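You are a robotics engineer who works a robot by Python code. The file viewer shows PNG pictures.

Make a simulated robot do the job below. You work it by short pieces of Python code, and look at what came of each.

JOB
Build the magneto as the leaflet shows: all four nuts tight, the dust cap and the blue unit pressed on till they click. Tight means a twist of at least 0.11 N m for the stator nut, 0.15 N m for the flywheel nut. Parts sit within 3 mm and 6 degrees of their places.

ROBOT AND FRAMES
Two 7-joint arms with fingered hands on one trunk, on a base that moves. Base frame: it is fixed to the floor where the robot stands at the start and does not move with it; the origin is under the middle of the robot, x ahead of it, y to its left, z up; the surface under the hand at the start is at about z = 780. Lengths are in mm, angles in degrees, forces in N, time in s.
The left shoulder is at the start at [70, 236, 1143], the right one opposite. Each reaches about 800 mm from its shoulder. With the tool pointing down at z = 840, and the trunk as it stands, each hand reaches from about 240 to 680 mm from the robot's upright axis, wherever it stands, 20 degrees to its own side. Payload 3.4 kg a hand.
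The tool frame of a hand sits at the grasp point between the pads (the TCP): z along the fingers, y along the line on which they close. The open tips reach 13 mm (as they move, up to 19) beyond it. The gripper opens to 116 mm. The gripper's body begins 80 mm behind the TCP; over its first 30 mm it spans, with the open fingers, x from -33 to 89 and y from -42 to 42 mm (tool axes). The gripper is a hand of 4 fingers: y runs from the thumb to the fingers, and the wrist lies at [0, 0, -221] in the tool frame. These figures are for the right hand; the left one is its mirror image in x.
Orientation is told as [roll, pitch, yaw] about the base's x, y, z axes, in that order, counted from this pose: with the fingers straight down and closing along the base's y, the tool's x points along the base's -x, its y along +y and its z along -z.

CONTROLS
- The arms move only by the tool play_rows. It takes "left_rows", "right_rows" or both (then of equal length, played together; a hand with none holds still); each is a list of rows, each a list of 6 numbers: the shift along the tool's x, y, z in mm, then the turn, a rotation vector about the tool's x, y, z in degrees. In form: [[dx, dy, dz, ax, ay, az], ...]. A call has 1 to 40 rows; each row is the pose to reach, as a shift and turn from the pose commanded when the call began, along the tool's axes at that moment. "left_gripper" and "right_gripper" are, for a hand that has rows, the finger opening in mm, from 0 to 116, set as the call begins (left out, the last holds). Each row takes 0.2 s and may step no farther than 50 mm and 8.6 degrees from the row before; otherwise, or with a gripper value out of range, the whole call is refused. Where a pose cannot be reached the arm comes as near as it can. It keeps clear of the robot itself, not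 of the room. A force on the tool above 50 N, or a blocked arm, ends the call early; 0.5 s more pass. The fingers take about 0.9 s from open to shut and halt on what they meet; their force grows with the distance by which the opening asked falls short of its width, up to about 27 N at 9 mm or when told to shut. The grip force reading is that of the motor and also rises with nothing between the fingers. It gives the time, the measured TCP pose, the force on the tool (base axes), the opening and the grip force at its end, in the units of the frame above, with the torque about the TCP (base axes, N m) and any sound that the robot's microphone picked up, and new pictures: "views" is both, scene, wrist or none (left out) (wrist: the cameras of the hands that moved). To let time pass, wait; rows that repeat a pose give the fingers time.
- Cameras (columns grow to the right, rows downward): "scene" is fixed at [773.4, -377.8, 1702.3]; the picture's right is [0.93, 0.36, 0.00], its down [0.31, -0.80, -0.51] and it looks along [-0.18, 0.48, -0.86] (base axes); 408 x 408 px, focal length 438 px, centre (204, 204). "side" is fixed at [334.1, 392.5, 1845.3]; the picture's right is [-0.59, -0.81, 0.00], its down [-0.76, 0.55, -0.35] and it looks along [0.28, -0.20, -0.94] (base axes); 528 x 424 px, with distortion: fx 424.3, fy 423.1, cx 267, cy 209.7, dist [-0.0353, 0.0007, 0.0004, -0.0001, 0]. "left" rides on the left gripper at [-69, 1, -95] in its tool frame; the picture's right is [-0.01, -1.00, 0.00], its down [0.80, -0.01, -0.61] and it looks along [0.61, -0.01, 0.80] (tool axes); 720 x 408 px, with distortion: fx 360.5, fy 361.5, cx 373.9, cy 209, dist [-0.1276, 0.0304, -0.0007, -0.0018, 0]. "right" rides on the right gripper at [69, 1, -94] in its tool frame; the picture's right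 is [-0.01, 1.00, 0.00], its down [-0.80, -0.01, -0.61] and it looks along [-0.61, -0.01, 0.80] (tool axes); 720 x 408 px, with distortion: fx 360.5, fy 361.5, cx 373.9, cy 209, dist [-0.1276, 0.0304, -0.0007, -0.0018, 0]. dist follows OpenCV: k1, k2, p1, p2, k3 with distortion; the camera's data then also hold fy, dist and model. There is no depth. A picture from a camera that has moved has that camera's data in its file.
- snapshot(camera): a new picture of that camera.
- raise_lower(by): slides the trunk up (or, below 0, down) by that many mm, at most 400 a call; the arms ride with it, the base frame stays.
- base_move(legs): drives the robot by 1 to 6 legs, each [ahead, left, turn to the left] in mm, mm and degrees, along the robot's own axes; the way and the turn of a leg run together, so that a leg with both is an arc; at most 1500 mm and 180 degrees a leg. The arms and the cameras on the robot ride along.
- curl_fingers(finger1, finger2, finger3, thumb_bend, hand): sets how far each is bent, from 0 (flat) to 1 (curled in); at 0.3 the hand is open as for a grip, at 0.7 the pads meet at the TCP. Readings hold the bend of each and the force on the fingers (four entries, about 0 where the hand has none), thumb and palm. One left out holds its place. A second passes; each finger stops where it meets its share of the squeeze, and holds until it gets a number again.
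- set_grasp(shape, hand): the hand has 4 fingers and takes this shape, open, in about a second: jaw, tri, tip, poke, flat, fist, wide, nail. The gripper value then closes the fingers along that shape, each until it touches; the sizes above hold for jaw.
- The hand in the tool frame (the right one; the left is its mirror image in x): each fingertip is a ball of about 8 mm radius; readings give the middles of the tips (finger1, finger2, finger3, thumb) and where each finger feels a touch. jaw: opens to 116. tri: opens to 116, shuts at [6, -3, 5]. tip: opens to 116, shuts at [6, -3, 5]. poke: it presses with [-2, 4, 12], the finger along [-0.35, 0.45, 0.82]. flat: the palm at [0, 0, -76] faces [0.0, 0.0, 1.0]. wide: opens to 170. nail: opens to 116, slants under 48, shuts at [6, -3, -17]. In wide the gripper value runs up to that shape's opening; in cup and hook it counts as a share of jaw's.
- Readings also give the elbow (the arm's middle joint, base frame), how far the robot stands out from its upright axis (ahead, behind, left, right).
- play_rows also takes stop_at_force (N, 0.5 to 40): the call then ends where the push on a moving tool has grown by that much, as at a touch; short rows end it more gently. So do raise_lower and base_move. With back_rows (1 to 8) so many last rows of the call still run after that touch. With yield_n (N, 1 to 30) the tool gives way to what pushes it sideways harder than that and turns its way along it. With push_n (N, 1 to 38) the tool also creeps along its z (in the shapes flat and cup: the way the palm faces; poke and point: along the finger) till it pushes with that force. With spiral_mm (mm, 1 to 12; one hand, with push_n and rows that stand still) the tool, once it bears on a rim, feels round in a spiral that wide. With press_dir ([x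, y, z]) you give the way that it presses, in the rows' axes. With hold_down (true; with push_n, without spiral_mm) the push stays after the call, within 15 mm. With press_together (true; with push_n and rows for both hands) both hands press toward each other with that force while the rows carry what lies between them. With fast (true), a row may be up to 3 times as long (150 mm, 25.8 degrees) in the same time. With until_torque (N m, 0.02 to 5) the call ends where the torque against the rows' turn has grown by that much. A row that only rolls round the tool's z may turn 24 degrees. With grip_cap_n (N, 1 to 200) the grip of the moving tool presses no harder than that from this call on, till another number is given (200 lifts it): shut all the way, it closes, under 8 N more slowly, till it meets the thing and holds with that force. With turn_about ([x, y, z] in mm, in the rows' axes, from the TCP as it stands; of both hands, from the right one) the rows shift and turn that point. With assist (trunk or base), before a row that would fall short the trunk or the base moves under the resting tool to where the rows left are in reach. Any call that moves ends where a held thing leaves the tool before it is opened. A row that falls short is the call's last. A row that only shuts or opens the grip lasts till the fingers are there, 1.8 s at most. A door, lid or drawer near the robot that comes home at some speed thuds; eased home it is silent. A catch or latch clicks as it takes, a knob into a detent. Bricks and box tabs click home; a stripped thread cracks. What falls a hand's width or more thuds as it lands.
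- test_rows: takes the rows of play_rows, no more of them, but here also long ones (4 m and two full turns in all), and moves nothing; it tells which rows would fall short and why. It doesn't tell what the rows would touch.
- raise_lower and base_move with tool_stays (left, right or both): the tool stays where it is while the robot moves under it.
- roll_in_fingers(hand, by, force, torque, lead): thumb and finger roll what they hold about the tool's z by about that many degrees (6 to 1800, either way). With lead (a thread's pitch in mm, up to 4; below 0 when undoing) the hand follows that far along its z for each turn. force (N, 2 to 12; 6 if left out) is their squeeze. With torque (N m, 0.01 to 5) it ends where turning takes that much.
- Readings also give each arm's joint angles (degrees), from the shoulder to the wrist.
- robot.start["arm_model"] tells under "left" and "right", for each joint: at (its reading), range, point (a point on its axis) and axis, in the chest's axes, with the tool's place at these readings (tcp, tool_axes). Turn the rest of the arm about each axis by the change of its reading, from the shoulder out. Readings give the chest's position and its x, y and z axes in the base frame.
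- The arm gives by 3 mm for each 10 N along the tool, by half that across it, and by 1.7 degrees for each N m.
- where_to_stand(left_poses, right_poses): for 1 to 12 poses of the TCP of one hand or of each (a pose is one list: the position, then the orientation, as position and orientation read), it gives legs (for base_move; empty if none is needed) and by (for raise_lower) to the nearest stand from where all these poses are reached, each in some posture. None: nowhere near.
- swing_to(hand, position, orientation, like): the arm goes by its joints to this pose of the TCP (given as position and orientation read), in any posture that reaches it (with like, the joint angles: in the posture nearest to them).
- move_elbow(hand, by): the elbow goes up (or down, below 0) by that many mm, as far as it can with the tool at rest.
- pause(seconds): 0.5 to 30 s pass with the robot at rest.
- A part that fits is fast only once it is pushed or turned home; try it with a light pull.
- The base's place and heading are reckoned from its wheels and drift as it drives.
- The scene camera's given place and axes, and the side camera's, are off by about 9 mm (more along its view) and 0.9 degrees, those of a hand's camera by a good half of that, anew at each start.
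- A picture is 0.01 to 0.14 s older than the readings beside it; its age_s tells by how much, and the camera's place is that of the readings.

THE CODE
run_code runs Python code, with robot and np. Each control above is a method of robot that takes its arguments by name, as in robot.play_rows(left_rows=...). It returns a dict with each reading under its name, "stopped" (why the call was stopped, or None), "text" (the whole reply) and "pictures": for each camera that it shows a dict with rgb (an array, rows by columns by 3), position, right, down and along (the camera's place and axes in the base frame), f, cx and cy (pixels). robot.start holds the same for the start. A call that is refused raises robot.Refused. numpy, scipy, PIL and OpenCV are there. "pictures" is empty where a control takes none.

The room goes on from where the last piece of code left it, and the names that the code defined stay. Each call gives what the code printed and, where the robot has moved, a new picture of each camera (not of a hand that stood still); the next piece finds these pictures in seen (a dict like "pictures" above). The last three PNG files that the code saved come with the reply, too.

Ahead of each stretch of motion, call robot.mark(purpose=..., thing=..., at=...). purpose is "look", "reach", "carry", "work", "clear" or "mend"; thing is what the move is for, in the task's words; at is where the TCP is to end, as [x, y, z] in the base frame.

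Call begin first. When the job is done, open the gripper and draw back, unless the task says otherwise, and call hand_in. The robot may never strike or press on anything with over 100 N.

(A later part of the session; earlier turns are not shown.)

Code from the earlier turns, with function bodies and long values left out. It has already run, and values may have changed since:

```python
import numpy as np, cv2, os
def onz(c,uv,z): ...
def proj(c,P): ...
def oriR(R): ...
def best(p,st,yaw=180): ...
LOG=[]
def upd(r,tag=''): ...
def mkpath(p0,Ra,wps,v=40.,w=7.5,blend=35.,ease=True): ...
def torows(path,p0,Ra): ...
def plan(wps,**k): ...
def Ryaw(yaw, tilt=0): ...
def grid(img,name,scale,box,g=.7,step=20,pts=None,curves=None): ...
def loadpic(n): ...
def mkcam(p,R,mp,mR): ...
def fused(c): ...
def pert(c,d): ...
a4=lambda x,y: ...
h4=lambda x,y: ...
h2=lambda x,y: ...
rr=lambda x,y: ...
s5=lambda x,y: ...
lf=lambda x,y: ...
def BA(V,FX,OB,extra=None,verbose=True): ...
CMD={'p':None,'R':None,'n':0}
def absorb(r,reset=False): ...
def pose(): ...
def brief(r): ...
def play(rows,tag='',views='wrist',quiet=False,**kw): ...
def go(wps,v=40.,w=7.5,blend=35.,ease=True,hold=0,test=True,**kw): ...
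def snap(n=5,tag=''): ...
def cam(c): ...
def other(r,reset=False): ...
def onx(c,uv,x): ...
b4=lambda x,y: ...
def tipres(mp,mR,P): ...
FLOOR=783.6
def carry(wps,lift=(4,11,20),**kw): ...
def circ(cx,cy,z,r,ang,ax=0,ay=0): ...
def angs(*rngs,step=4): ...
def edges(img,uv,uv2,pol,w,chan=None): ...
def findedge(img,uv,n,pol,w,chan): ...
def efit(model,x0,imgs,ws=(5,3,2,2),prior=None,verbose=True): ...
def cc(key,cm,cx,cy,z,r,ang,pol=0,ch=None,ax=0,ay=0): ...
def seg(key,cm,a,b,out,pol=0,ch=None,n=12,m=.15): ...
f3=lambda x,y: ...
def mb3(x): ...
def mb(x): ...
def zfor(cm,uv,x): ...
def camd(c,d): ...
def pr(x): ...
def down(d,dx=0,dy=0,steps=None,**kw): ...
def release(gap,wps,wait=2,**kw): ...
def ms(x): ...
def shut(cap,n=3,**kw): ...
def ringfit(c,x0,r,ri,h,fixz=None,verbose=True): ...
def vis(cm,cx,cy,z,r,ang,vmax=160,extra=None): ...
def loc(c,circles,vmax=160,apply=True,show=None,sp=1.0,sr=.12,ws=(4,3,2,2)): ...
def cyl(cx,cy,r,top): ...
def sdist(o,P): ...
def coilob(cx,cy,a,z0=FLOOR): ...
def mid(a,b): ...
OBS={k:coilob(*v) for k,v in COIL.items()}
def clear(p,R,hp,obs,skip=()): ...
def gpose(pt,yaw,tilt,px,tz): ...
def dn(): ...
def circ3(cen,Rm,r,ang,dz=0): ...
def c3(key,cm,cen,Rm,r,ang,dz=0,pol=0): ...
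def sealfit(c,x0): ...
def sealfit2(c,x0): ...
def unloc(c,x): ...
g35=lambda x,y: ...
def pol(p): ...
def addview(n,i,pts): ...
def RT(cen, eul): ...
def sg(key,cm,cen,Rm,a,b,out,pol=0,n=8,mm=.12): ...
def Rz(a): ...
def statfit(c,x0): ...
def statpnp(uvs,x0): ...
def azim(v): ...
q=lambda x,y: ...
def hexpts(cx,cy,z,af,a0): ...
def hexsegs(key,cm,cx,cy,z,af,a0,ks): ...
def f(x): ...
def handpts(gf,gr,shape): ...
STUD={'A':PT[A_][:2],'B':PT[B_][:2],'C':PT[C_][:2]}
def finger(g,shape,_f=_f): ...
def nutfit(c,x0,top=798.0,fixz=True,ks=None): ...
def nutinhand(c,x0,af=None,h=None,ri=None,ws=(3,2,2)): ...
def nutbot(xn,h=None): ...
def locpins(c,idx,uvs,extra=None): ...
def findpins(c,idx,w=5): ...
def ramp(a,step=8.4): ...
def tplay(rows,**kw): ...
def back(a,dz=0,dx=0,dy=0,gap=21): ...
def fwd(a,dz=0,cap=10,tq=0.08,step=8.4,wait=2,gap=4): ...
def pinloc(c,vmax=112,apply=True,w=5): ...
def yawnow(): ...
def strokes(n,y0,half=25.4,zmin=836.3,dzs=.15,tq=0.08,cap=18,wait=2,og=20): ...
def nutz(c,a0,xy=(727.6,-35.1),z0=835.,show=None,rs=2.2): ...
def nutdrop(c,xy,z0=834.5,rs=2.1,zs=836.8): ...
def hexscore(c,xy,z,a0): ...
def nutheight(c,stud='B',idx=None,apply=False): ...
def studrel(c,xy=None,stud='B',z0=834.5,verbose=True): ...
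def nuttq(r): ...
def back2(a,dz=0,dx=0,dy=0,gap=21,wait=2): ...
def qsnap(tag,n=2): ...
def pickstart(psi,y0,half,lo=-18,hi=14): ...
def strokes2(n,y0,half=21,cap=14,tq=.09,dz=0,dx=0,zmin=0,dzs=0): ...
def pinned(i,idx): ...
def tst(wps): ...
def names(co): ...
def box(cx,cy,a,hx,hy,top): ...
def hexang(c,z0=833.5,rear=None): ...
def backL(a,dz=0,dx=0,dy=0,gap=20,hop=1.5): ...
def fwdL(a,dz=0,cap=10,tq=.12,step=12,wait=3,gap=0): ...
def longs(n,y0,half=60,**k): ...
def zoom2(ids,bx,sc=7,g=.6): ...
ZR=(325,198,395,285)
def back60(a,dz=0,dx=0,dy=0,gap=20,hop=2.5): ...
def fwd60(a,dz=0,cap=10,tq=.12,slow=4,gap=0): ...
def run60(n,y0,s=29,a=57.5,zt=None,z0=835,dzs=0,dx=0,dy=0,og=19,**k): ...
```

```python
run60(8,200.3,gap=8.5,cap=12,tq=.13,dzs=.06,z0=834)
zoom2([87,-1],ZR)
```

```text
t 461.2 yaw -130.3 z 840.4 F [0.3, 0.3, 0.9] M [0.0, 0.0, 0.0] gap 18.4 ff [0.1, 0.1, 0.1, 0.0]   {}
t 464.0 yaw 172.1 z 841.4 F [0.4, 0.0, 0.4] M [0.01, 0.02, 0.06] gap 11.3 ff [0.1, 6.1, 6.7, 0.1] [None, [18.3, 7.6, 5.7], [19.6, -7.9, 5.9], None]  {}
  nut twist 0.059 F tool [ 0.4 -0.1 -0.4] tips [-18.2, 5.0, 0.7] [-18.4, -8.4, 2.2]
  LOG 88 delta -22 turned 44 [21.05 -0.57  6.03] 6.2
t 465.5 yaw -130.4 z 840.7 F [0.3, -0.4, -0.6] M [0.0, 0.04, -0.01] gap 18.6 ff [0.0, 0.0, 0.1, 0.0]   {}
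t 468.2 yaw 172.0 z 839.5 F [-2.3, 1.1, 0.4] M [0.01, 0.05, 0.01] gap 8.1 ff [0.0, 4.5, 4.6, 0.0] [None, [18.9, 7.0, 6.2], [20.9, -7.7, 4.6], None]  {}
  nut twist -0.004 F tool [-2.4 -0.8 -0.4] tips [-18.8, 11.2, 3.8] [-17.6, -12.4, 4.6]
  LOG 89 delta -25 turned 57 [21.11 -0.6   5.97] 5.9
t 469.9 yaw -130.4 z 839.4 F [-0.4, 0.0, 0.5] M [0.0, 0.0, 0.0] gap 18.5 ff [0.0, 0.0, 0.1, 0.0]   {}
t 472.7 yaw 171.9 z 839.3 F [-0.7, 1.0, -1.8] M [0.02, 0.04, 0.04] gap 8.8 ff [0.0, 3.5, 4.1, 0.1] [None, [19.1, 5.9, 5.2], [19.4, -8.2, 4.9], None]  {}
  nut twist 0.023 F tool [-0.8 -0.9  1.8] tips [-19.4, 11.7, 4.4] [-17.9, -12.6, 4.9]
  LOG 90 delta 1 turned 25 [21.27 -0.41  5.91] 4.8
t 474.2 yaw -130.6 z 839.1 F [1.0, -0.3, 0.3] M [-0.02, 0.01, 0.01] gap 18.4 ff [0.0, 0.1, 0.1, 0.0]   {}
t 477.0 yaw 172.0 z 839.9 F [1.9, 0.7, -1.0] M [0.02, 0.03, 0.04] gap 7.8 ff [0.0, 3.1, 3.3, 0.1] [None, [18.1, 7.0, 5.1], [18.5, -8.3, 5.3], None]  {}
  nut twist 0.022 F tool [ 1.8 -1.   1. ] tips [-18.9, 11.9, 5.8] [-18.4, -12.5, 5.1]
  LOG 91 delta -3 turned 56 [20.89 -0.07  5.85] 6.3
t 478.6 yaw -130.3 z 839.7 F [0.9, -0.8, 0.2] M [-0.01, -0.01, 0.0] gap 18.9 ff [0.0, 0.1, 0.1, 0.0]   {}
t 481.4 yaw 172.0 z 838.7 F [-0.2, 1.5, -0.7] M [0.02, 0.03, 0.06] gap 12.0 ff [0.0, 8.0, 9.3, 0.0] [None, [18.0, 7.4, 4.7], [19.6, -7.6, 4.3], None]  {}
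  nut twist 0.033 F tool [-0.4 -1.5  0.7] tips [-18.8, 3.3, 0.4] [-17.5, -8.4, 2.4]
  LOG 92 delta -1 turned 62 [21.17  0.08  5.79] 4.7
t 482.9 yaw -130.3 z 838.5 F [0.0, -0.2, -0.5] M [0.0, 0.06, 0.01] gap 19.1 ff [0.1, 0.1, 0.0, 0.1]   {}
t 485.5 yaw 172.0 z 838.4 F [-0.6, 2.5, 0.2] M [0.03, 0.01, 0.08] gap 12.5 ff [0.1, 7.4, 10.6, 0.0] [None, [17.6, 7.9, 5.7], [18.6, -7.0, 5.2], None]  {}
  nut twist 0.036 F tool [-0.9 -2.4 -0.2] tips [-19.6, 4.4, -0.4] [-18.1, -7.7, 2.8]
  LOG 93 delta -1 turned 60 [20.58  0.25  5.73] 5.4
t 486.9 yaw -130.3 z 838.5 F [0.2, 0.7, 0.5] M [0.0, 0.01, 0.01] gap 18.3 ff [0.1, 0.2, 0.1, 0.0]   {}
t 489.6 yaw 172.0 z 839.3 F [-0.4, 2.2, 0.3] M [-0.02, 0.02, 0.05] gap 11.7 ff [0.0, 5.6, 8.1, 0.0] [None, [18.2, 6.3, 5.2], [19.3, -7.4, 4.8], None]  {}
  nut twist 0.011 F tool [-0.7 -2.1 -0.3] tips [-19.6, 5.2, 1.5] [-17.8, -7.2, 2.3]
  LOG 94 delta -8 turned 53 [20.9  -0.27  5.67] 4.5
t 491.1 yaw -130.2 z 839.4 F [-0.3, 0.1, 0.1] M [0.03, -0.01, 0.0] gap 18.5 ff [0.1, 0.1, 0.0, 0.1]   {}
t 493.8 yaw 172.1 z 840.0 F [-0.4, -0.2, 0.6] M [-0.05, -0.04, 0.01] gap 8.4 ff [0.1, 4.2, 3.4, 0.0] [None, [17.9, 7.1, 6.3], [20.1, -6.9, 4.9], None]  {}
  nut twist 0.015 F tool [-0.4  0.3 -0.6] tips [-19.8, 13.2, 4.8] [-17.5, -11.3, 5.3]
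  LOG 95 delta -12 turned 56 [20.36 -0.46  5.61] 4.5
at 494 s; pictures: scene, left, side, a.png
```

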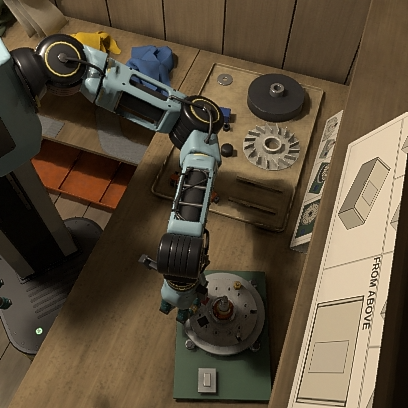

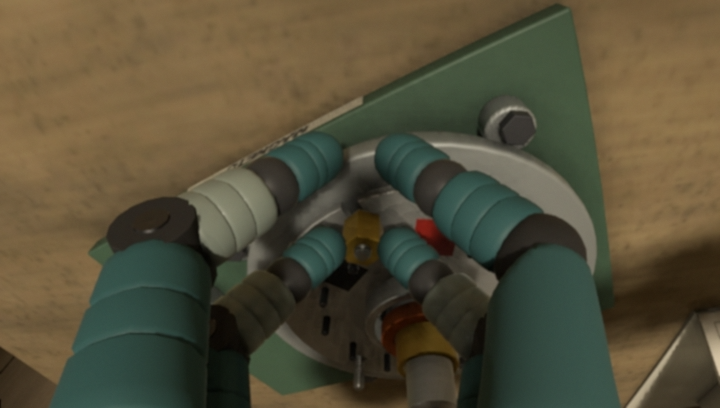

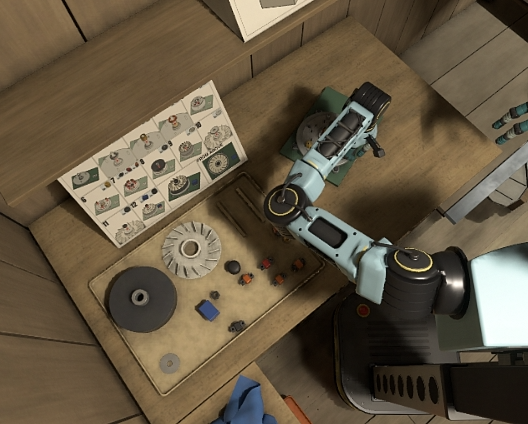

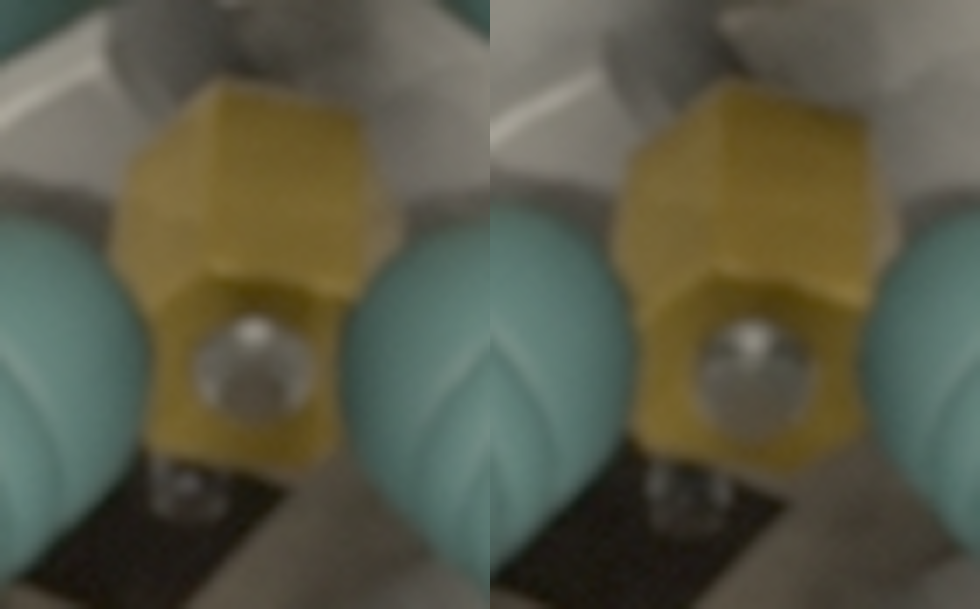

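```python
run60(7,200.3,s=28.5,a=56.5,gap=8,cap=12,tq=.12,dzs=.12,z0=833)
zoom2([95,-1],ZR); print(pose()[0])
```

```text
t 495.3 yaw -130.7 z 838.9 F [0.2, 0.5, -0.1] M [-0.01, 0.01, 0.0] gap 18.0 ff [0.0, 0.0, 0.0, 0.1]   {}
t 498.1 yaw 172.3 z 839.3 F [-2.6, 0.6, -0.2] M [0.02, 0.03, 0.03] gap 8.1 ff [0.1, 4.5, 5.0, 0.1] [None, [19.7, 7.1, 5.7], [20.3, -9.1, 4.8], None]  {}
  nut twist 0.025 F tool [-2.7 -0.2  0.2] tips [-19.1, 12.2, 5.1] [-17.3, -11.8, 5.1]
  LOG 96 delta -24 turned 48 [21.37 -0.6   6.49] 3.7
t 499.5 yaw -131.1 z 839.3 F [-0.4, -0.5, -0.2] M [0.0, -0.02, -0.01] gap 19.1 ff [0.0, 0.0, 0.1, 0.0]   {}
t 502.6 yaw 172.8 z 841.4 F [-1.3, 1.7, 2.2] M [0.02, 0.0, 0.1] gap 10.3 ff [0.0, 4.1, 9.3, 0.0] [None, [17.2, 6.0, 9.5], [22.3, -8.5, 9.9], None] stopped in row 11 (left hand): the torque grew by the amount asked; the commanded pose is now the measured one {}
  nut twist 0.072 F tool [-1.5 -1.5 -2.2] tips [-18.9, 5.4, 1.2] [-17.6, -7.0, 2.5]
  LOG 97 delta 9 turned 32 [ 6.91 -0.2   6.34] 7.9
[ 641.66 -113.84  839.32]
at 503 s; pictures: scene, left, side, a.png
```

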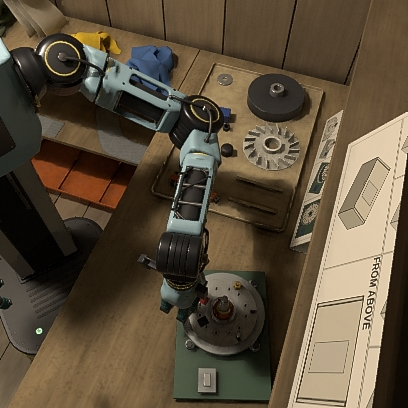

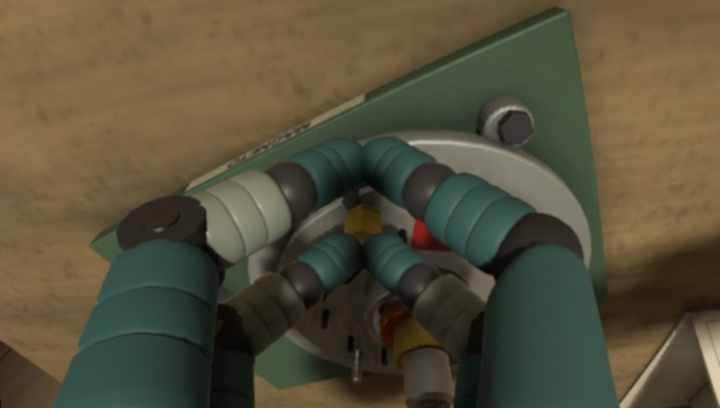

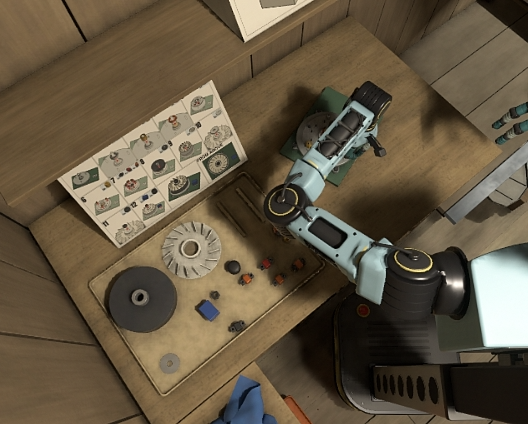

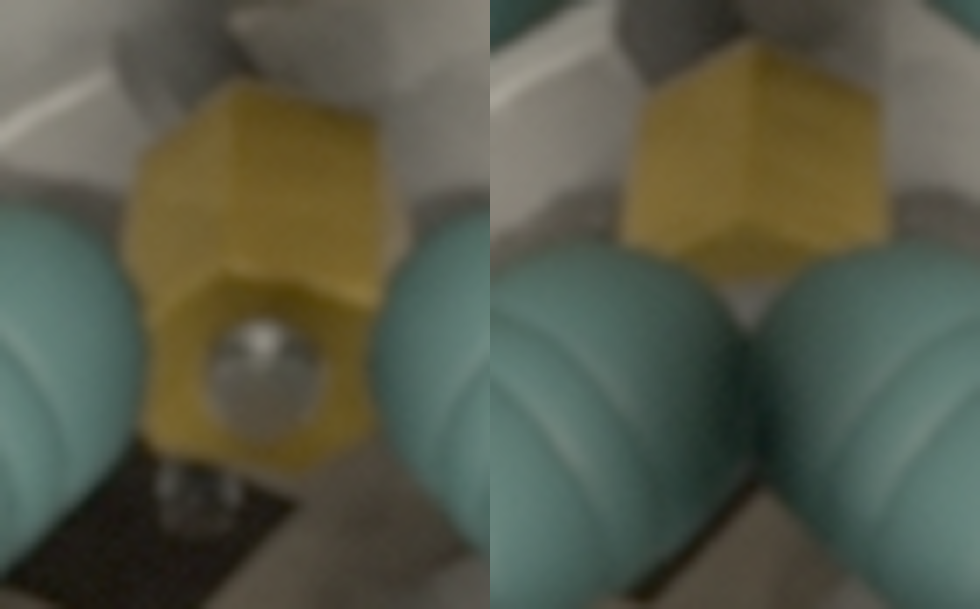

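```python
def runlow(n,y0,half=21,zt=None,z0=832.5,psi=None,og=20,dzs=0,**k):
    for i in range(n):
        ps0=hexang(LOG[-1],z0)[0] if psi is None else psi; psi=None
        s,d=pickstart(ps0,y0,half); b=(s-yawnow()+180)%360-180
        back60(b,dz=(CMD['p'][2]-zt) if zt else 0,gap=og,hop=0.5); zt=None
        st=(yawnow()-(y0-half)+180)%360-180
        r=fwd60(st,dz=dzs,**k); t=nuttq(r); c=qsnap('S'); ps,nt,co=hexang(c,z0); tu=(ps0-ps+8)%60-8
        print('  LOG',c['i'],'stroke',round(st),'d0',round(d),'delta',round((yawnow()-ps+30)%60-30),'turned',round(tu),nt,round(co,1))
        if r['stopped'] or t>.08: return True
CMD['p'][2]=841.6
runlow(3,200.3,half=22,zt=835.8,psi=52,gap=6,cap=13,tq=.12)
zoom2([95,-1],ZR); print(pose()[0])
```

```text
t 504.1 yaw -137.5 z 836.6 F [-0.8, -0.3, 0.0] M [-0.01, 0.01, 0.0] gap 18.7 ff [0.0, 0.0, 0.0, 0.0]   {}
t 506.7 yaw 178.2 z 836.5 F [-0.1, -0.8, -1.3] M [0.02, 0.04, 0.05] gap 5.4 ff [0.0, 5.0, 5.5, 0.0] [None, [19.2, 6.1, 5.0], [17.8, -8.1, 6.3], None]  {}
  nut twist 0.065 F tool [-0.1  0.8  1.3] tips [-18.8, 10.2, 4.9] [-18.1, -10.7, 4.5]
  LOG 98 stroke 44 d0 -10 delta -3 turned 51 [21.02 -0.27  3.35] 2.4
t 508.3 yaw -164.9 z 835.2 F [-0.4, -0.3, 0.3] M [0.01, -0.02, 0.03] gap 19.5 ff [0.0, 0.0, 0.0, 0.0]   {}
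t 510.0 yaw 178.6 z 835.9 F [-0.1, 0.9, -0.9] M [-0.01, 0.05, 0.06] gap 10.7 ff [0.1, 10.0, 10.3, 0.0] [None, [18.9, 6.0, 4.2], [17.6, -8.2, 4.2], None]  {}
  nut twist 0.043 F tool [-0.1 -0.9  0.9] tips [-18.5, 5.1, 1.2] [-18.3, -6.7, 2.5]
  LOG 99 stroke 17 d0 14 delta -2 turned 1 [21.22 -0.42  3.36] 1.9
t 511.7 yaw -137.7 z 837.0 F [1.1, -0.5, 0.5] M [-0.02, -0.01, 0.01] gap 19.1 ff [0.0, 0.1, 0.1, 0.0]   {}
t 514.5 yaw 178.6 z 836.4 F [-4.9, 0.4, -0.2] M [0.01, 0.02, 0.09] gap 9.6 ff [0.0, 8.8, 9.7, 0.0] [None, [18.9, 6.6, 3.5], [18.8, -6.4, 4.4], None]  {}
  nut twist 0.085 F tool [-4.9 -0.3  0.2] tips [-19.2, 5.0, 1.2] [-17.9, -6.8, 1.8]
  LOG 100 stroke 44 d0 -18 delta 10 turned 12 [22.88  0.76  3.36] 4.9
[ 641.54 -115.6   835.79]
at 515 s; pictures: scene, left, side, a.png
```

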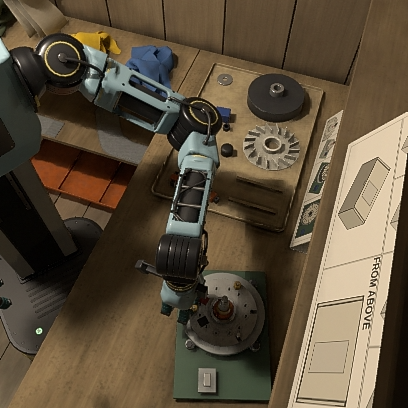

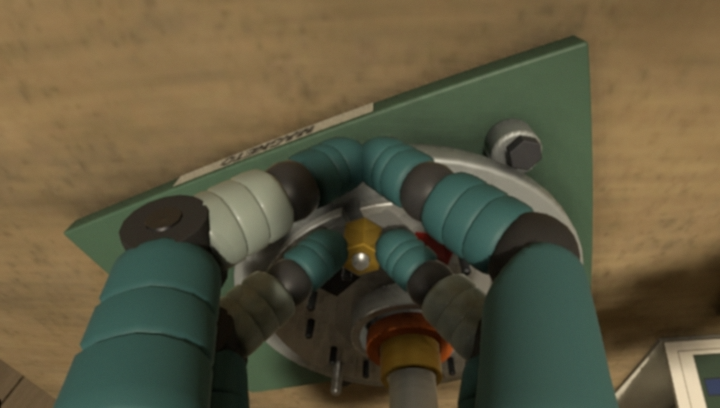

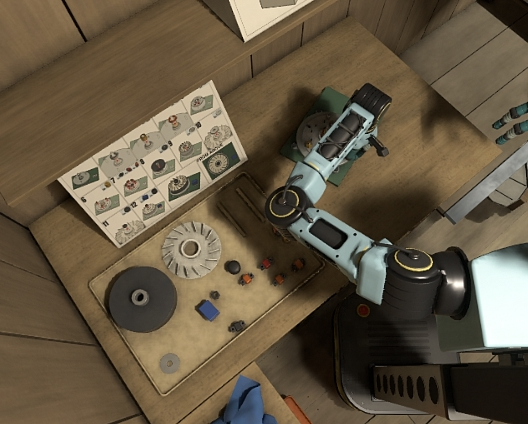

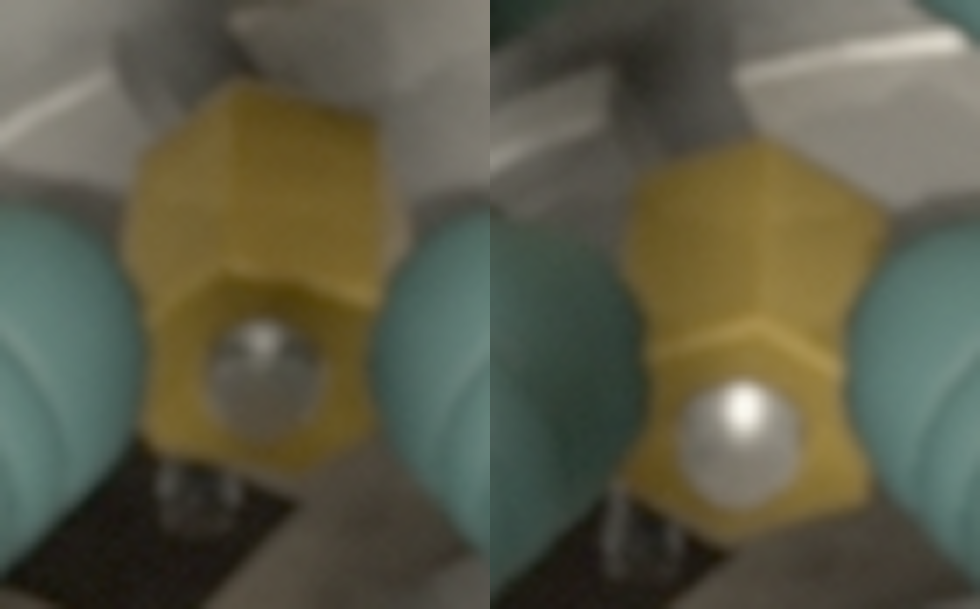

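```python
back60(43.5,gap=20,hop=.5,dz=.3)
r=tplay([[0,0,0,0,0,0]],left_gripper=0,grip_cap_n=18); nuttq(r); c=qsnap('n1t'); print(hexang(c,833),yawnow())
r=tplay([[0,0,0,0,0,t] for t in ramp(40,5)]+[[0,0,0,0,0,40]]*2,until_torque=.15); nuttq(r)
c=qsnap('n1u'); print(hexang(c,833),yawnow()); zoom2([-2,-1],ZR)
```

```text
t 516.7 yaw -138.1 z 835.6 F [0.3, -0.2, 1.0] M [0.0, 0.0, -0.02] gap 21.4 ff [0.0, 0.0, 0.1, 0.1]   {}
t 518.4 yaw -138.1 z 835.3 F [-1.5, 1.2, -0.7] M [0.01, 0.03, 0.12] gap 3.8 ff [0.0, 14.7, 15.6, 0.0] [None, [18.6, 9.4, 3.0], [19.2, -6.0, 4.1], None]  {}
  nut twist 0.117 F tool [-0.1 -0.2  0.2] tips [-18.9, 6.1, 3.5] [-18.2, -4.1, 2.8]
(np.float64(50.87289471447292), array([21.44,  1.23,  2.56]), np.float64(3.3940968201573054)) 221.79999466318694
t 521.3 yaw -178.0 z 836.2 F [-12.0, 2.6, -0.6] M [0.01, 0.07, 0.2] gap 3.5 ff [0.0, 12.4, 21.1, 0.0] [None, [20.4, 6.7, 3.5], [21.9, -6.9, 4.2], None]  {}
  nut twist 0.146 F tool [-11.5  -2.9   1.2] tips [-18.9, 6.1, 3.5] [-18.2, -4.1, 2.8]
(np.float64(42.694998433162425), array([24.85,  0.97,  2.56]), np.float64(7.7279903188720525)) 181.7997756460937
at 521 s; pictures: scene, left, side, a.png
```

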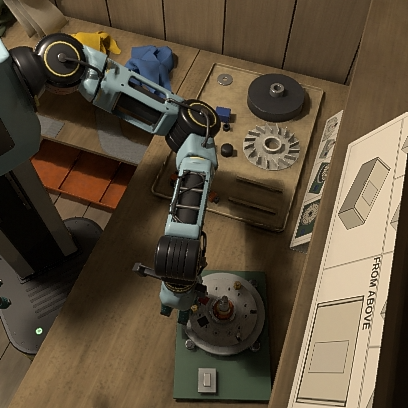

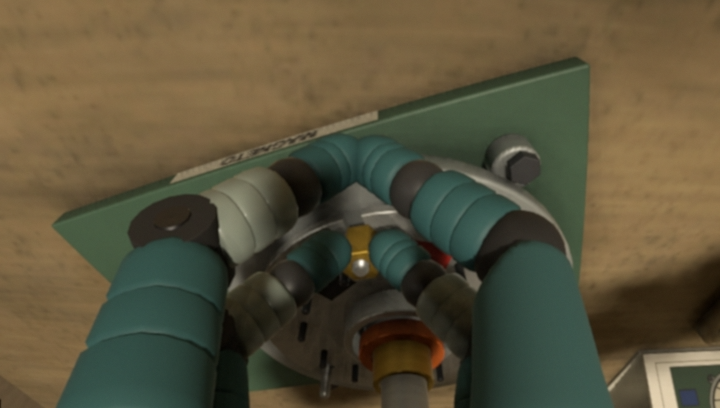

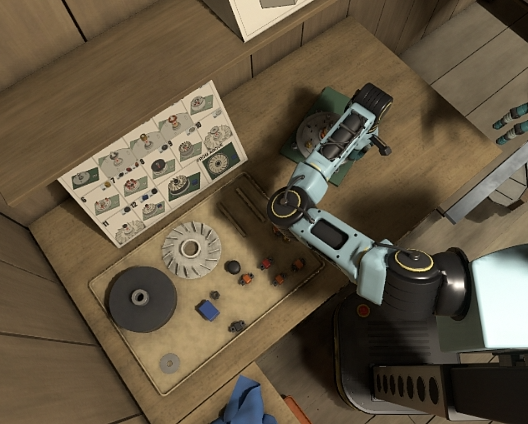

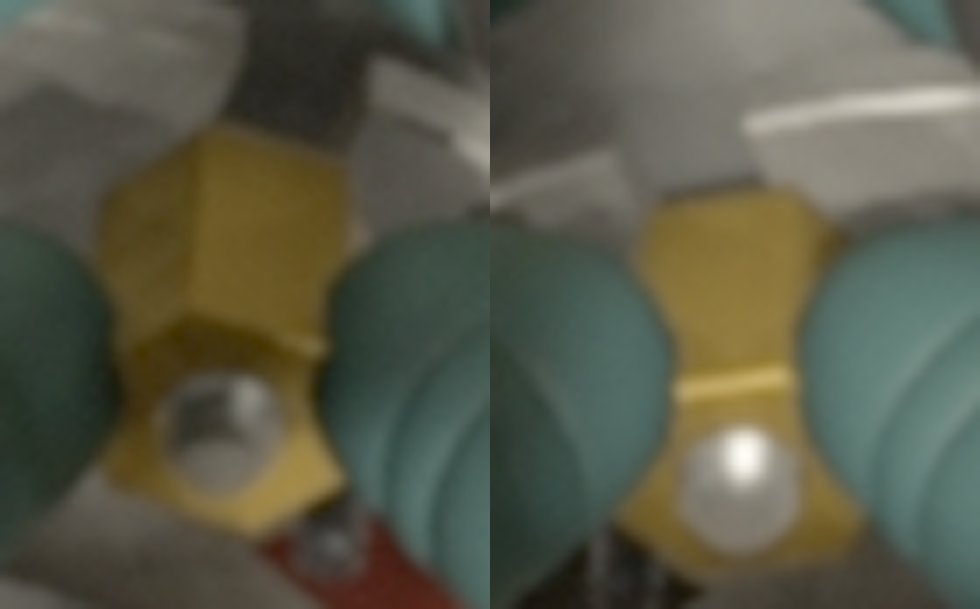

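```python
back60(33,gap=20,hop=.5,dz=0)
r=tplay([[0,0,0,0,0,0]],left_gripper=0,grip_cap_n=22); nuttq(r); c=qsnap('n1v'); print(hexang(c,833),yawnow())
r=tplay([[0,0,0,0,0,t] for t in (3,6,9,11,11,11)],until_torque=.12); nuttq(r)
c=qsnap('n1w'); print(hexang(c,833),yawnow()); zoom2([-2,-1],ZR)
```

```text
t 524.2 yaw -145.1 z 835.6 F [0.5, 0.8, 0.2] M [-0.05, -0.01, -0.02] gap 18.3 ff [0.1, 0.0, 0.1, 0.0]   {}
t 525.6 yaw -145.2 z 835.1 F [-0.3, 0.6, -2.2] M [-0.02, 0.02, 0.07] gap 1.6 ff [0.0, 18.8, 18.9, 0.0] [None, [18.1, 8.3, 4.0], [19.0, -5.7, 3.9], None]  {}
  nut twist 0.073 F tool [0.  0.2 0.3] tips [-19.1, 6.9, 3.8] [-18.5, -2.7, 3.3]
(np.float64(43.03008504031423), array([21.09,  0.71,  2.56]), np.float64(1.2346485161327712)) 214.79992384198505
t 527.1 yaw -156.1 z 835.5 F [-8.2, -2.8, -0.8] M [-0.03, 0.07, -0.04] gap 1.2 ff [0.1, 18.7, 18.6, 0.0] [None, [22.2, 6.8, 4.0], [20.3, -5.5, 4.1], None]  {}
  nut twist -0.056 F tool [-6.6 -0.9  1.5] tips [-19.1, 6.9, 3.8] [-18.5, -2.7, 3.3]
(np.float64(43.44091084570057), array([24.46,  0.32,  2.57]), np.float64(1.214361205319229)) 203.7998342609293
at 527 s; pictures: scene, left, side, a.png
```

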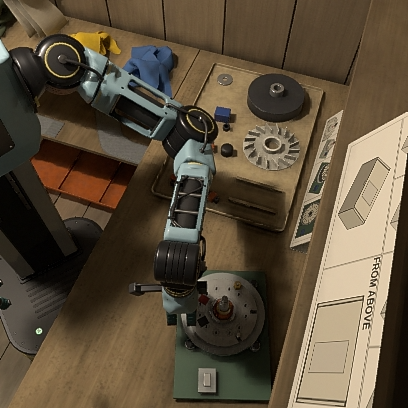

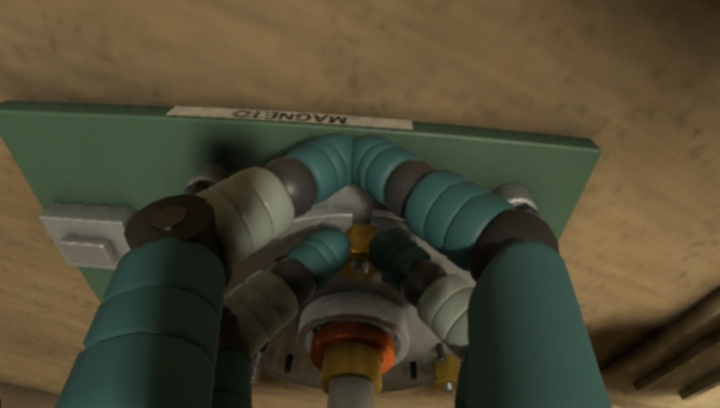

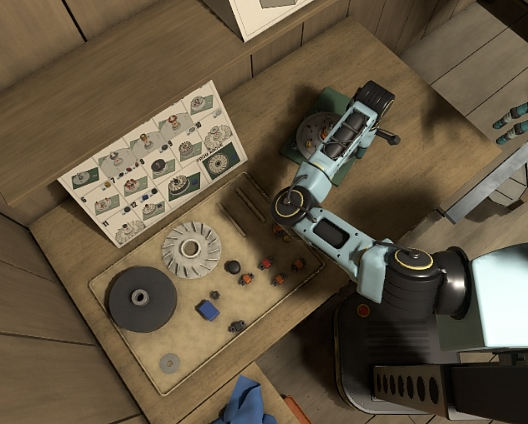

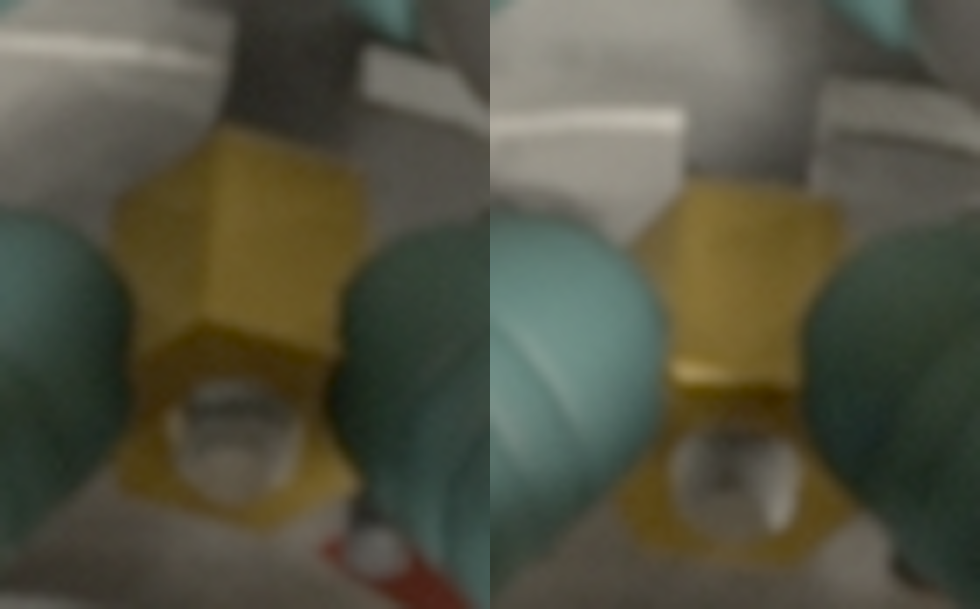

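```python
back60(14,gap=20,hop=0,dz=.5,dx=1.6)
r=tplay([[0,0,0,0,0,0]],left_gripper=0,grip_cap_n=21); nuttq(r); c=qsnap('n1x'); print(hexang(c,833),yawnow())
PV=[19,0,0]
r=tplay([[0,0,0,0,0,t] for t in (3,6,9,11,11,11)],until_torque=.16); nuttq(r)
c=qsnap('n1y'); print(hexang(c,833),yawnow()); zoom2([-2,-1],ZR)
```

```text
t 529.0 yaw -142.0 z 835.4 F [0.1, -0.3, -0.9] M [0.01, -0.04, 0.0] gap 20.4 ff [0.0, 0.1, 0.0, 0.0]   {}
t 530.4 yaw -142.1 z 835.3 F [-0.9, -0.6, -0.7] M [-0.01, 0.0, 0.04] gap 0.0 ff [0.0, 12.0, 11.2, 0.0] [None, [18.2, 7.5, 4.4], [19.2, -7.2, 4.2], None]  {}
  nut twist 0.045 F tool [-0.5  0.3 -0.1] tips [-19.3, 7.1, 4.2] [-17.5, -4.7, 3.5]
(np.float64(46.26048528250301), array([18.9 , -0.09,  2.06]), np.float64(1.2962419250044102)) 217.79995319862755
t 533.0 yaw -152.6 z 833.7 F [1.0, -0.6, -0.2] M [-0.01, 0.0, 0.12] gap 0.3 ff [0.0, 21.3, 20.6, 0.1] [None, [18.1, 7.4, 5.7], [20.4, -7.2, 3.5], None]  {}
  nut twist 0.138 F tool [-0.1  0.9  0.9] tips [-19.3, 7.1, 4.2] [-17.5, -2.8, 3.6]
(np.float64(34.9378704203241), array([19.  ,  0.25,  2.05]), np.float64(2.4529666718710503)) 206.7998554193701
at 533 s; pictures: scene, left, side, a.png
```

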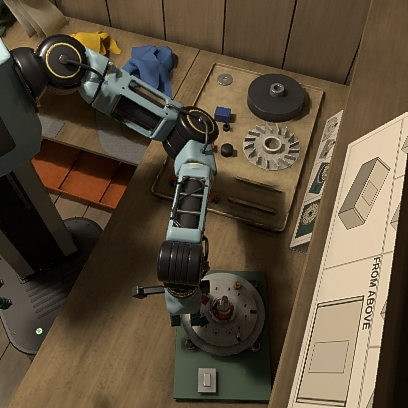

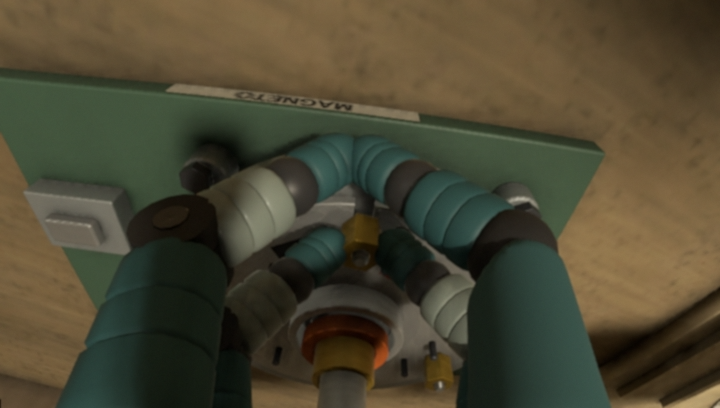

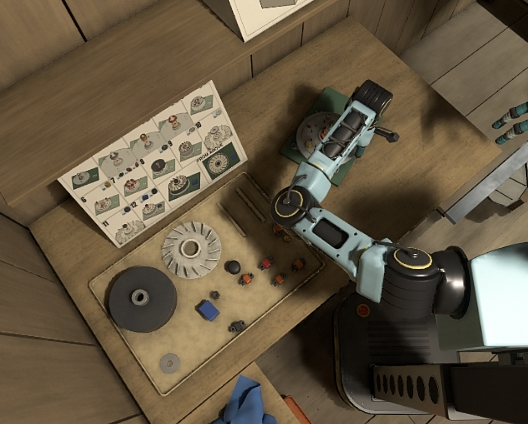

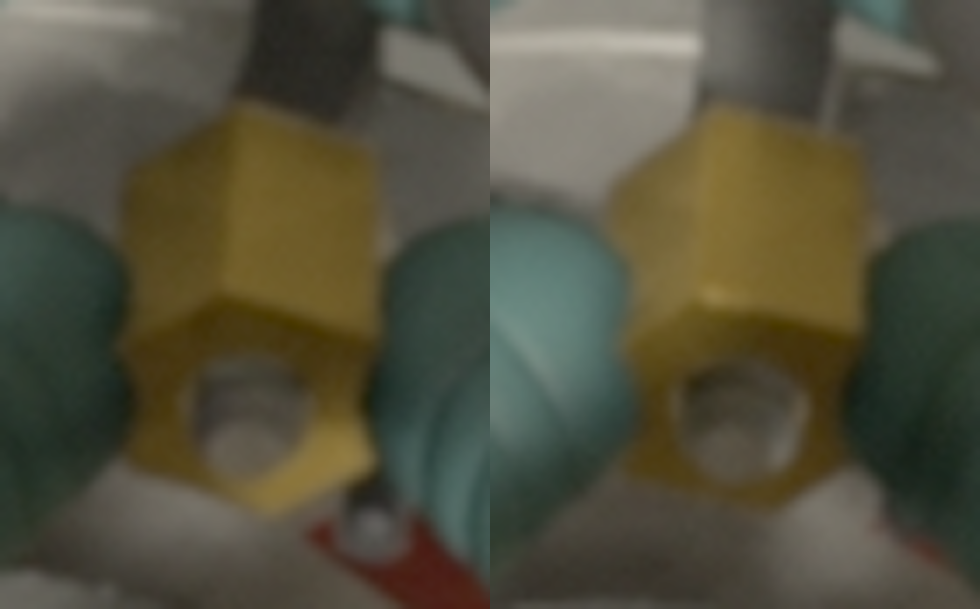

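```python
r=tplay([[0,0,0,0,0,t] for t in (3,6,8,8,8)],until_torque=.11); nuttq(r)
c=qsnap('n1z'); print(hexang(c,833),yawnow()); zoom2([-2,-1],ZR)
```

```text
t 534.1 yaw -160.5 z 834.0 F [0.4, 0.4, -0.8] M [-0.02, 0.06, 0.17] gap 0.3 ff [0.0, 22.4, 21.4, 0.0] [None, [16.8, 8.0, 4.3], [19.7, -8.4, 4.2], None]  {}
  nut twist 0.18 F tool [0.5 0.5 0.7] tips [-19.3, 7.1, 4.2] [-17.5, -2.8, 3.6]
(np.float64(33.30884040490193), array([19.15,  0.03,  2.06]), np.float64(1.246663656896408)) 198.79980539379497
at 534 s; pictures: scene, left, side, a.png
```

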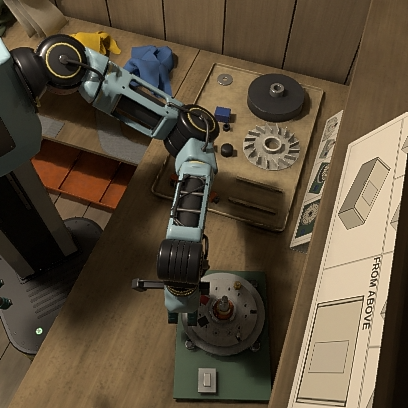

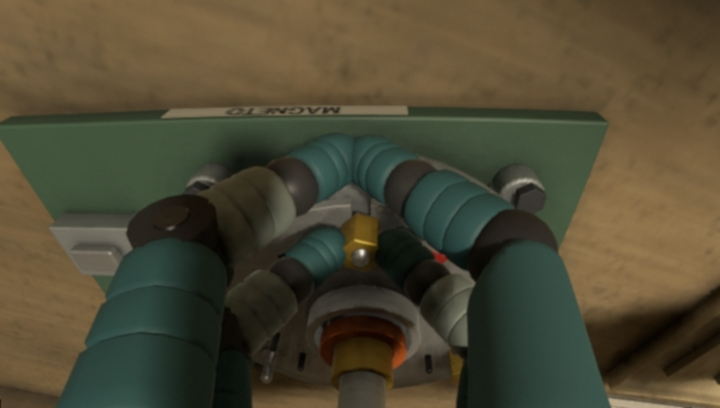

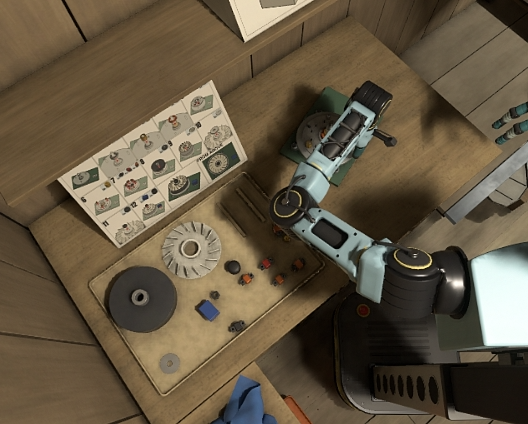

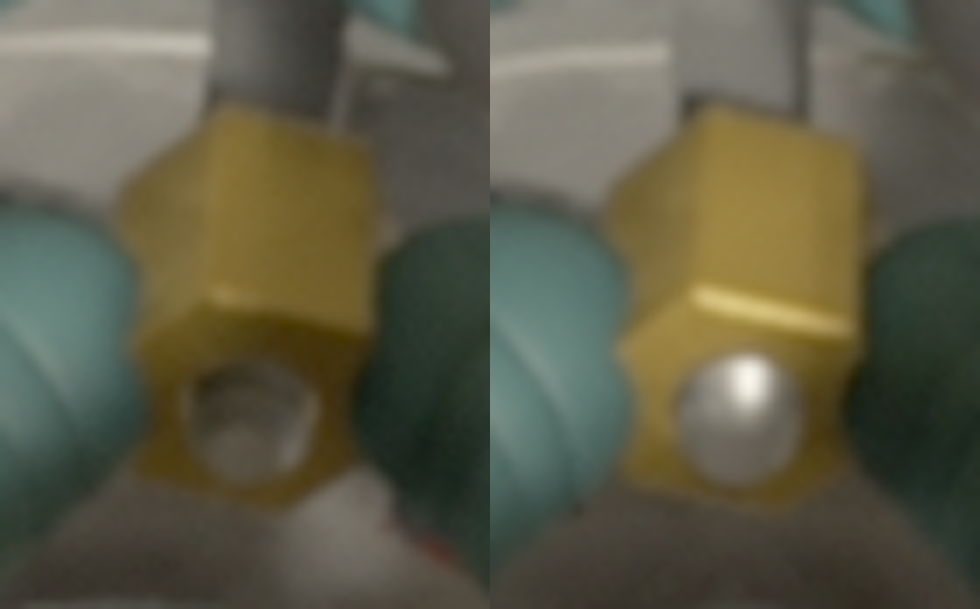

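```python
OBS['nutA']=[('c',*STUD['A'],8,833.3),('c',*STUD['A'],3,836.3)]
N3=np.array([557.5,168.9])
for og in (22,19):
    hp_=handpts([og,10],[og,10,0],'tip'); o=[]
    for k in range(6):
        for d in (-14,-8,0,8,14):
            yaw=(25.9-90+60*k+d)%360; p_,R_=gpose([*N3,FLOOR+12],yaw,0,-18.7,4.5); o.append((round(yaw),d,clear(p_,R_,hp_,OBS,skip=('nut3',))))
    print(og,[x for x in o if x[2][0]>0])
print(OBS['c4'])
```

```text
22 [(342, -14, (2.0, 'rim')), (348, -8, (1.4, 'rim')), (356, 0, (1.0, 'rim')), (4, 8, (0.6, 'rim')), (244, 8, (0.8, 'c4'))]
19 [(342, -14, (2.7, 'c4')), (348, -8, (2.4, 'rim')), (356, 0, (2.0, 'rim')), (4, 8, (1.6, 'rim')), (244, 8, (0.7, 'c4'))]
[('b', np.float64(592.1628387077296), np.float64(172.88040386772735), np.float64(158.6064269787618), 20.5, 6.2, 800.9), ('b', np.float64(592.1628387077296), np.float64(172.88040386772735), np.float64(158.6064269787618), 8, 9.5, 804.6)]
at 534 s; pictures: none, as the robot has not moved
```

```python
for yaw in (228,232,236,240,244,248,252):
    o=[]
    for tilt in (0,):
        p_,R_=gpose([*N3,FLOOR+12],yaw,tilt,-18.7,4.5)
        for nm in ('c4','rim','red','c1'):
            o.append((nm,[clear(p_,R_,handpts(gf,gr,'tip'),{nm:OBS[nm]})[0] for gf,gr in (([19,10],[]),([],[19,10,-4]))]))
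    print(yaw,o)
```

```text
228 [('c4', [6.3, -7.1]), ('rim', [6.8, 30.9]), ('red', [35.2, 18.5]), ('c1', [31.3, 58.6])]
232 [('c4', [5.0, -4.7]), ('rim', [7.7, 33.8]), ('red', [36.7, 16.3]), ('c1', [29.9, 55.4])]
236 [('c4', [3.7, -2.5]), ('rim', [8.7, 36.6]), ('red', [38.3, 14.5]), ('c1', [28.7, 52.1])]
240 [('c4', [2.2, -0.4]), ('rim', [9.8, 39.5]), ('red', [40.1, 13.3]), ('c1', [27.6, 48.9])]
244 [('c4', [0.6, 1.5]), ('rim', [10.9, 42.3]), ('red', [42.0, 12.1]), ('c1', [26.6, 45.6])]
248 [('c4', [-1.0, 3.2]), ('rim', [12.1, 45.0]), ('red', [43.7, 11.6]), ('c1', [25.7, 42.5])]
252 [('c4', [-2.6, 4.9]), ('rim', [13.3, 47.6]), ('red', [45.6, 11.7]), ('c1', [25.0, 39.4])]
at 534 s; pictures: none, as the robot has not moved
```

```python
hv=gpose([*N3,819],243,0,-18.7,4.5); gp=gpose([*N3,FLOOR+12],243,0,-18.7,4.5)
robot.mark(purpose='reach',thing='stator nut',at=[round(float(v)) for v in gp[0]])
pa,Ra_=pose()
r=release(19,[(pa+[-3,0,30],Ra_),(hv[0]+[12,-40,28],hv[1]),hv],wait=2,v=42,w=8.3,blend=30,tag='n3a')
c=snap(tag='n3a')
x,cu=nutfit(c,[*N3,798.6,25.9],top=798.6)
def boxpts(o,z): 
    a=np.radians(o[3]); return np.array([[o[1]+sx*o[4]*np.cos(a)-sy*o[5]*np.sin(a),o[2]+sx*o[4]*np.sin(a)+sy*o[5]*np.cos(a),z] for sx,sy in ((1,1),(1,-1),(-1,-1),(-1,1))])
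grid(c['rgb'],'a.png',4,(200,20,480,240),curves=cu,pts=proj(cam(c),boxpts(OBS['c4'][0],800.9)))
```

```text
rows 13 innov [-1.83  1.35 -2.29] [-0.65 -0.41  0.34]
t 537.8 stopped: None
  pos [563.8, 186.7, 821.8] [0.6, -0.3, -116.7] est [565.07 186.24 822.36] [   0.33   -0.2  -116.83]
  F [1.0, -0.3, 1.1] M [0.0, -0.01, -0.04] gap 19.3 grip 0.0 ff [0.1, 0.1, 0.0, 0.1, 0.1, 0.0]
  tips [[-19.0, 16.9, 4.7], [19.0, 16.9, 4.3], [18.9, -18.7, 4.9], [-17.8, -17.4, 5.0]] bend [0.64, 0.64, 0.63, 0.63]
  q [22.2, 122.5, -63.0, 132.5, 91.0, -42.8, 28.2] elbow [416.5, 340.9, 1263.7] chest z 1140.9
LOG 108 n3a
fit [558.74 169.26 798.37  23.78] | rms [(6, 0.69), (6, 0.13), (6, 0.12), (6, 0.08), (24, 0.36)]
at 538 s; pictures: scene, left, side, a.png
```

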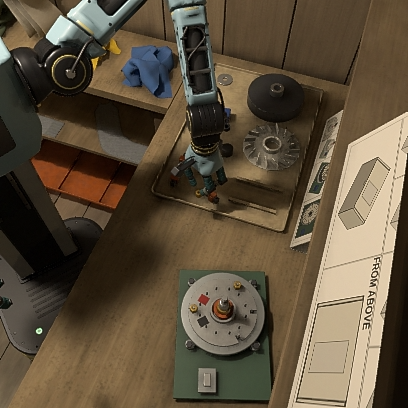

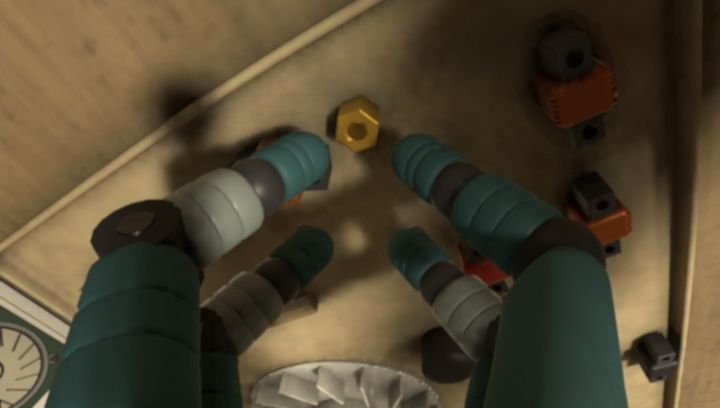

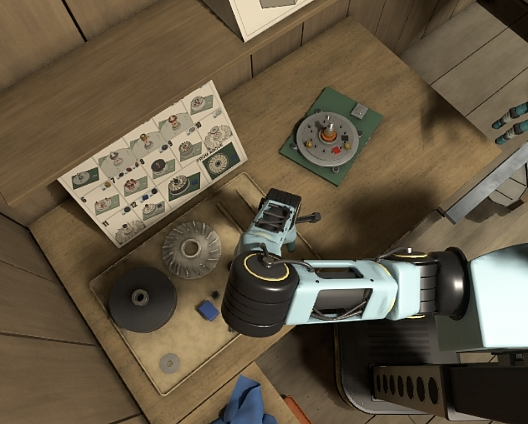

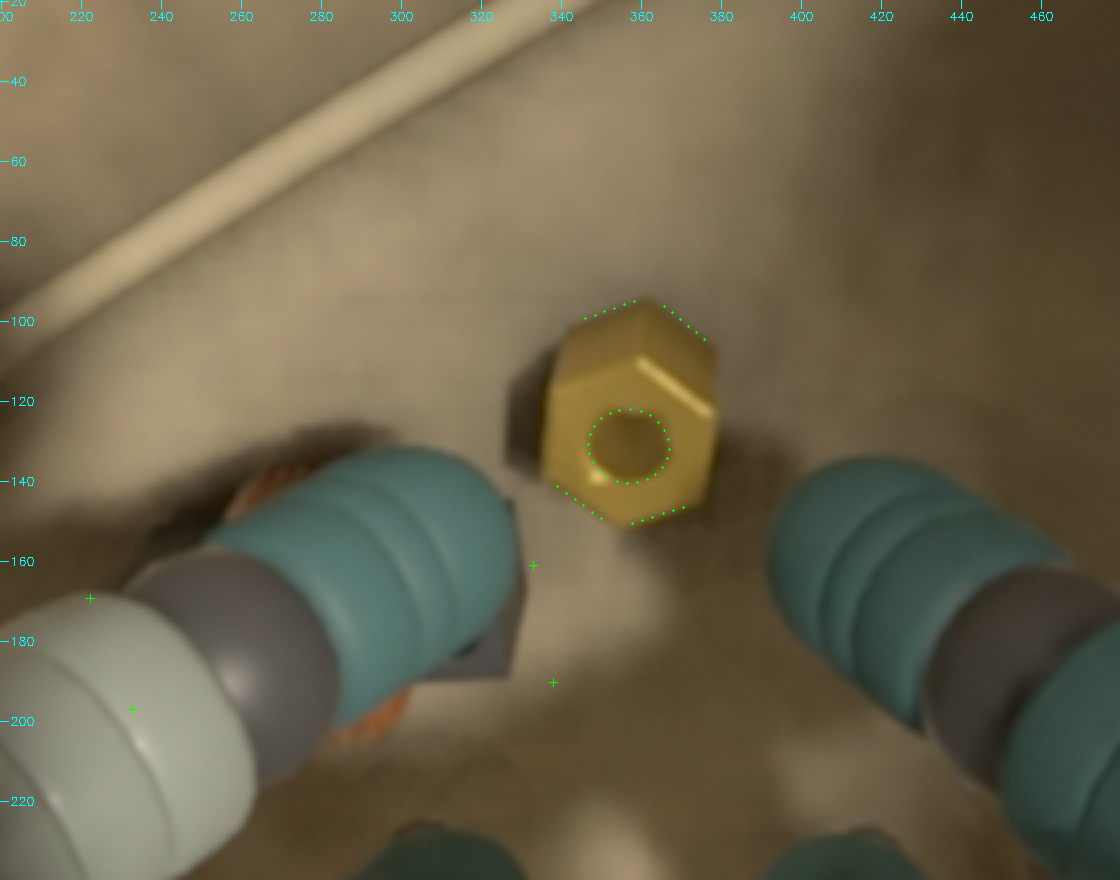

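```python
cm_=cam(c); e1=onz(cm_,(331.3,165),800.9); e2=onz(cm_,(327,189),800.9); e3=onz(cm_,(304,190),800.9); print(e1,e2,e3,np.linalg.norm(e1-e2),azim(e2-e3))
ax=azim(e2-e3); mid2=(e1+e2)[:2]/2; cc4=mid2-20.5*np.array([np.cos(np.radians(ax)),np.sin(np.radians(ax))]); print(cc4,ax)
ob4=coilob(cc4[0],cc4[1],ax)
pa,Ra_=pose()
for yaw in (238,240,243,246):
    p_,R_=gpose([x[0],x[1],FLOOR+12],yaw,0,-18.7,4.5); print(yaw,[clear(p_,R_,handpts(gf,gr,'tip'),{'c4':ob4})[0] for gf,gr in (([19,10],[]),([],[19,10,-4]))])
```

```text
[572.18 175.78 800.9 ] [578.77 183.94 800.9 ] [586.75 180.59 800.9 ] 10.492296981764236 157.1966303164794
[594.37 171.92] 157.1966303164794
238 [2.4, -0.6]
240 [1.6, 0.3]
243 [0.4, 1.7]
246 [-0.8, 3.1]
at 538 s; pictures: none, as the robot has not moved
```

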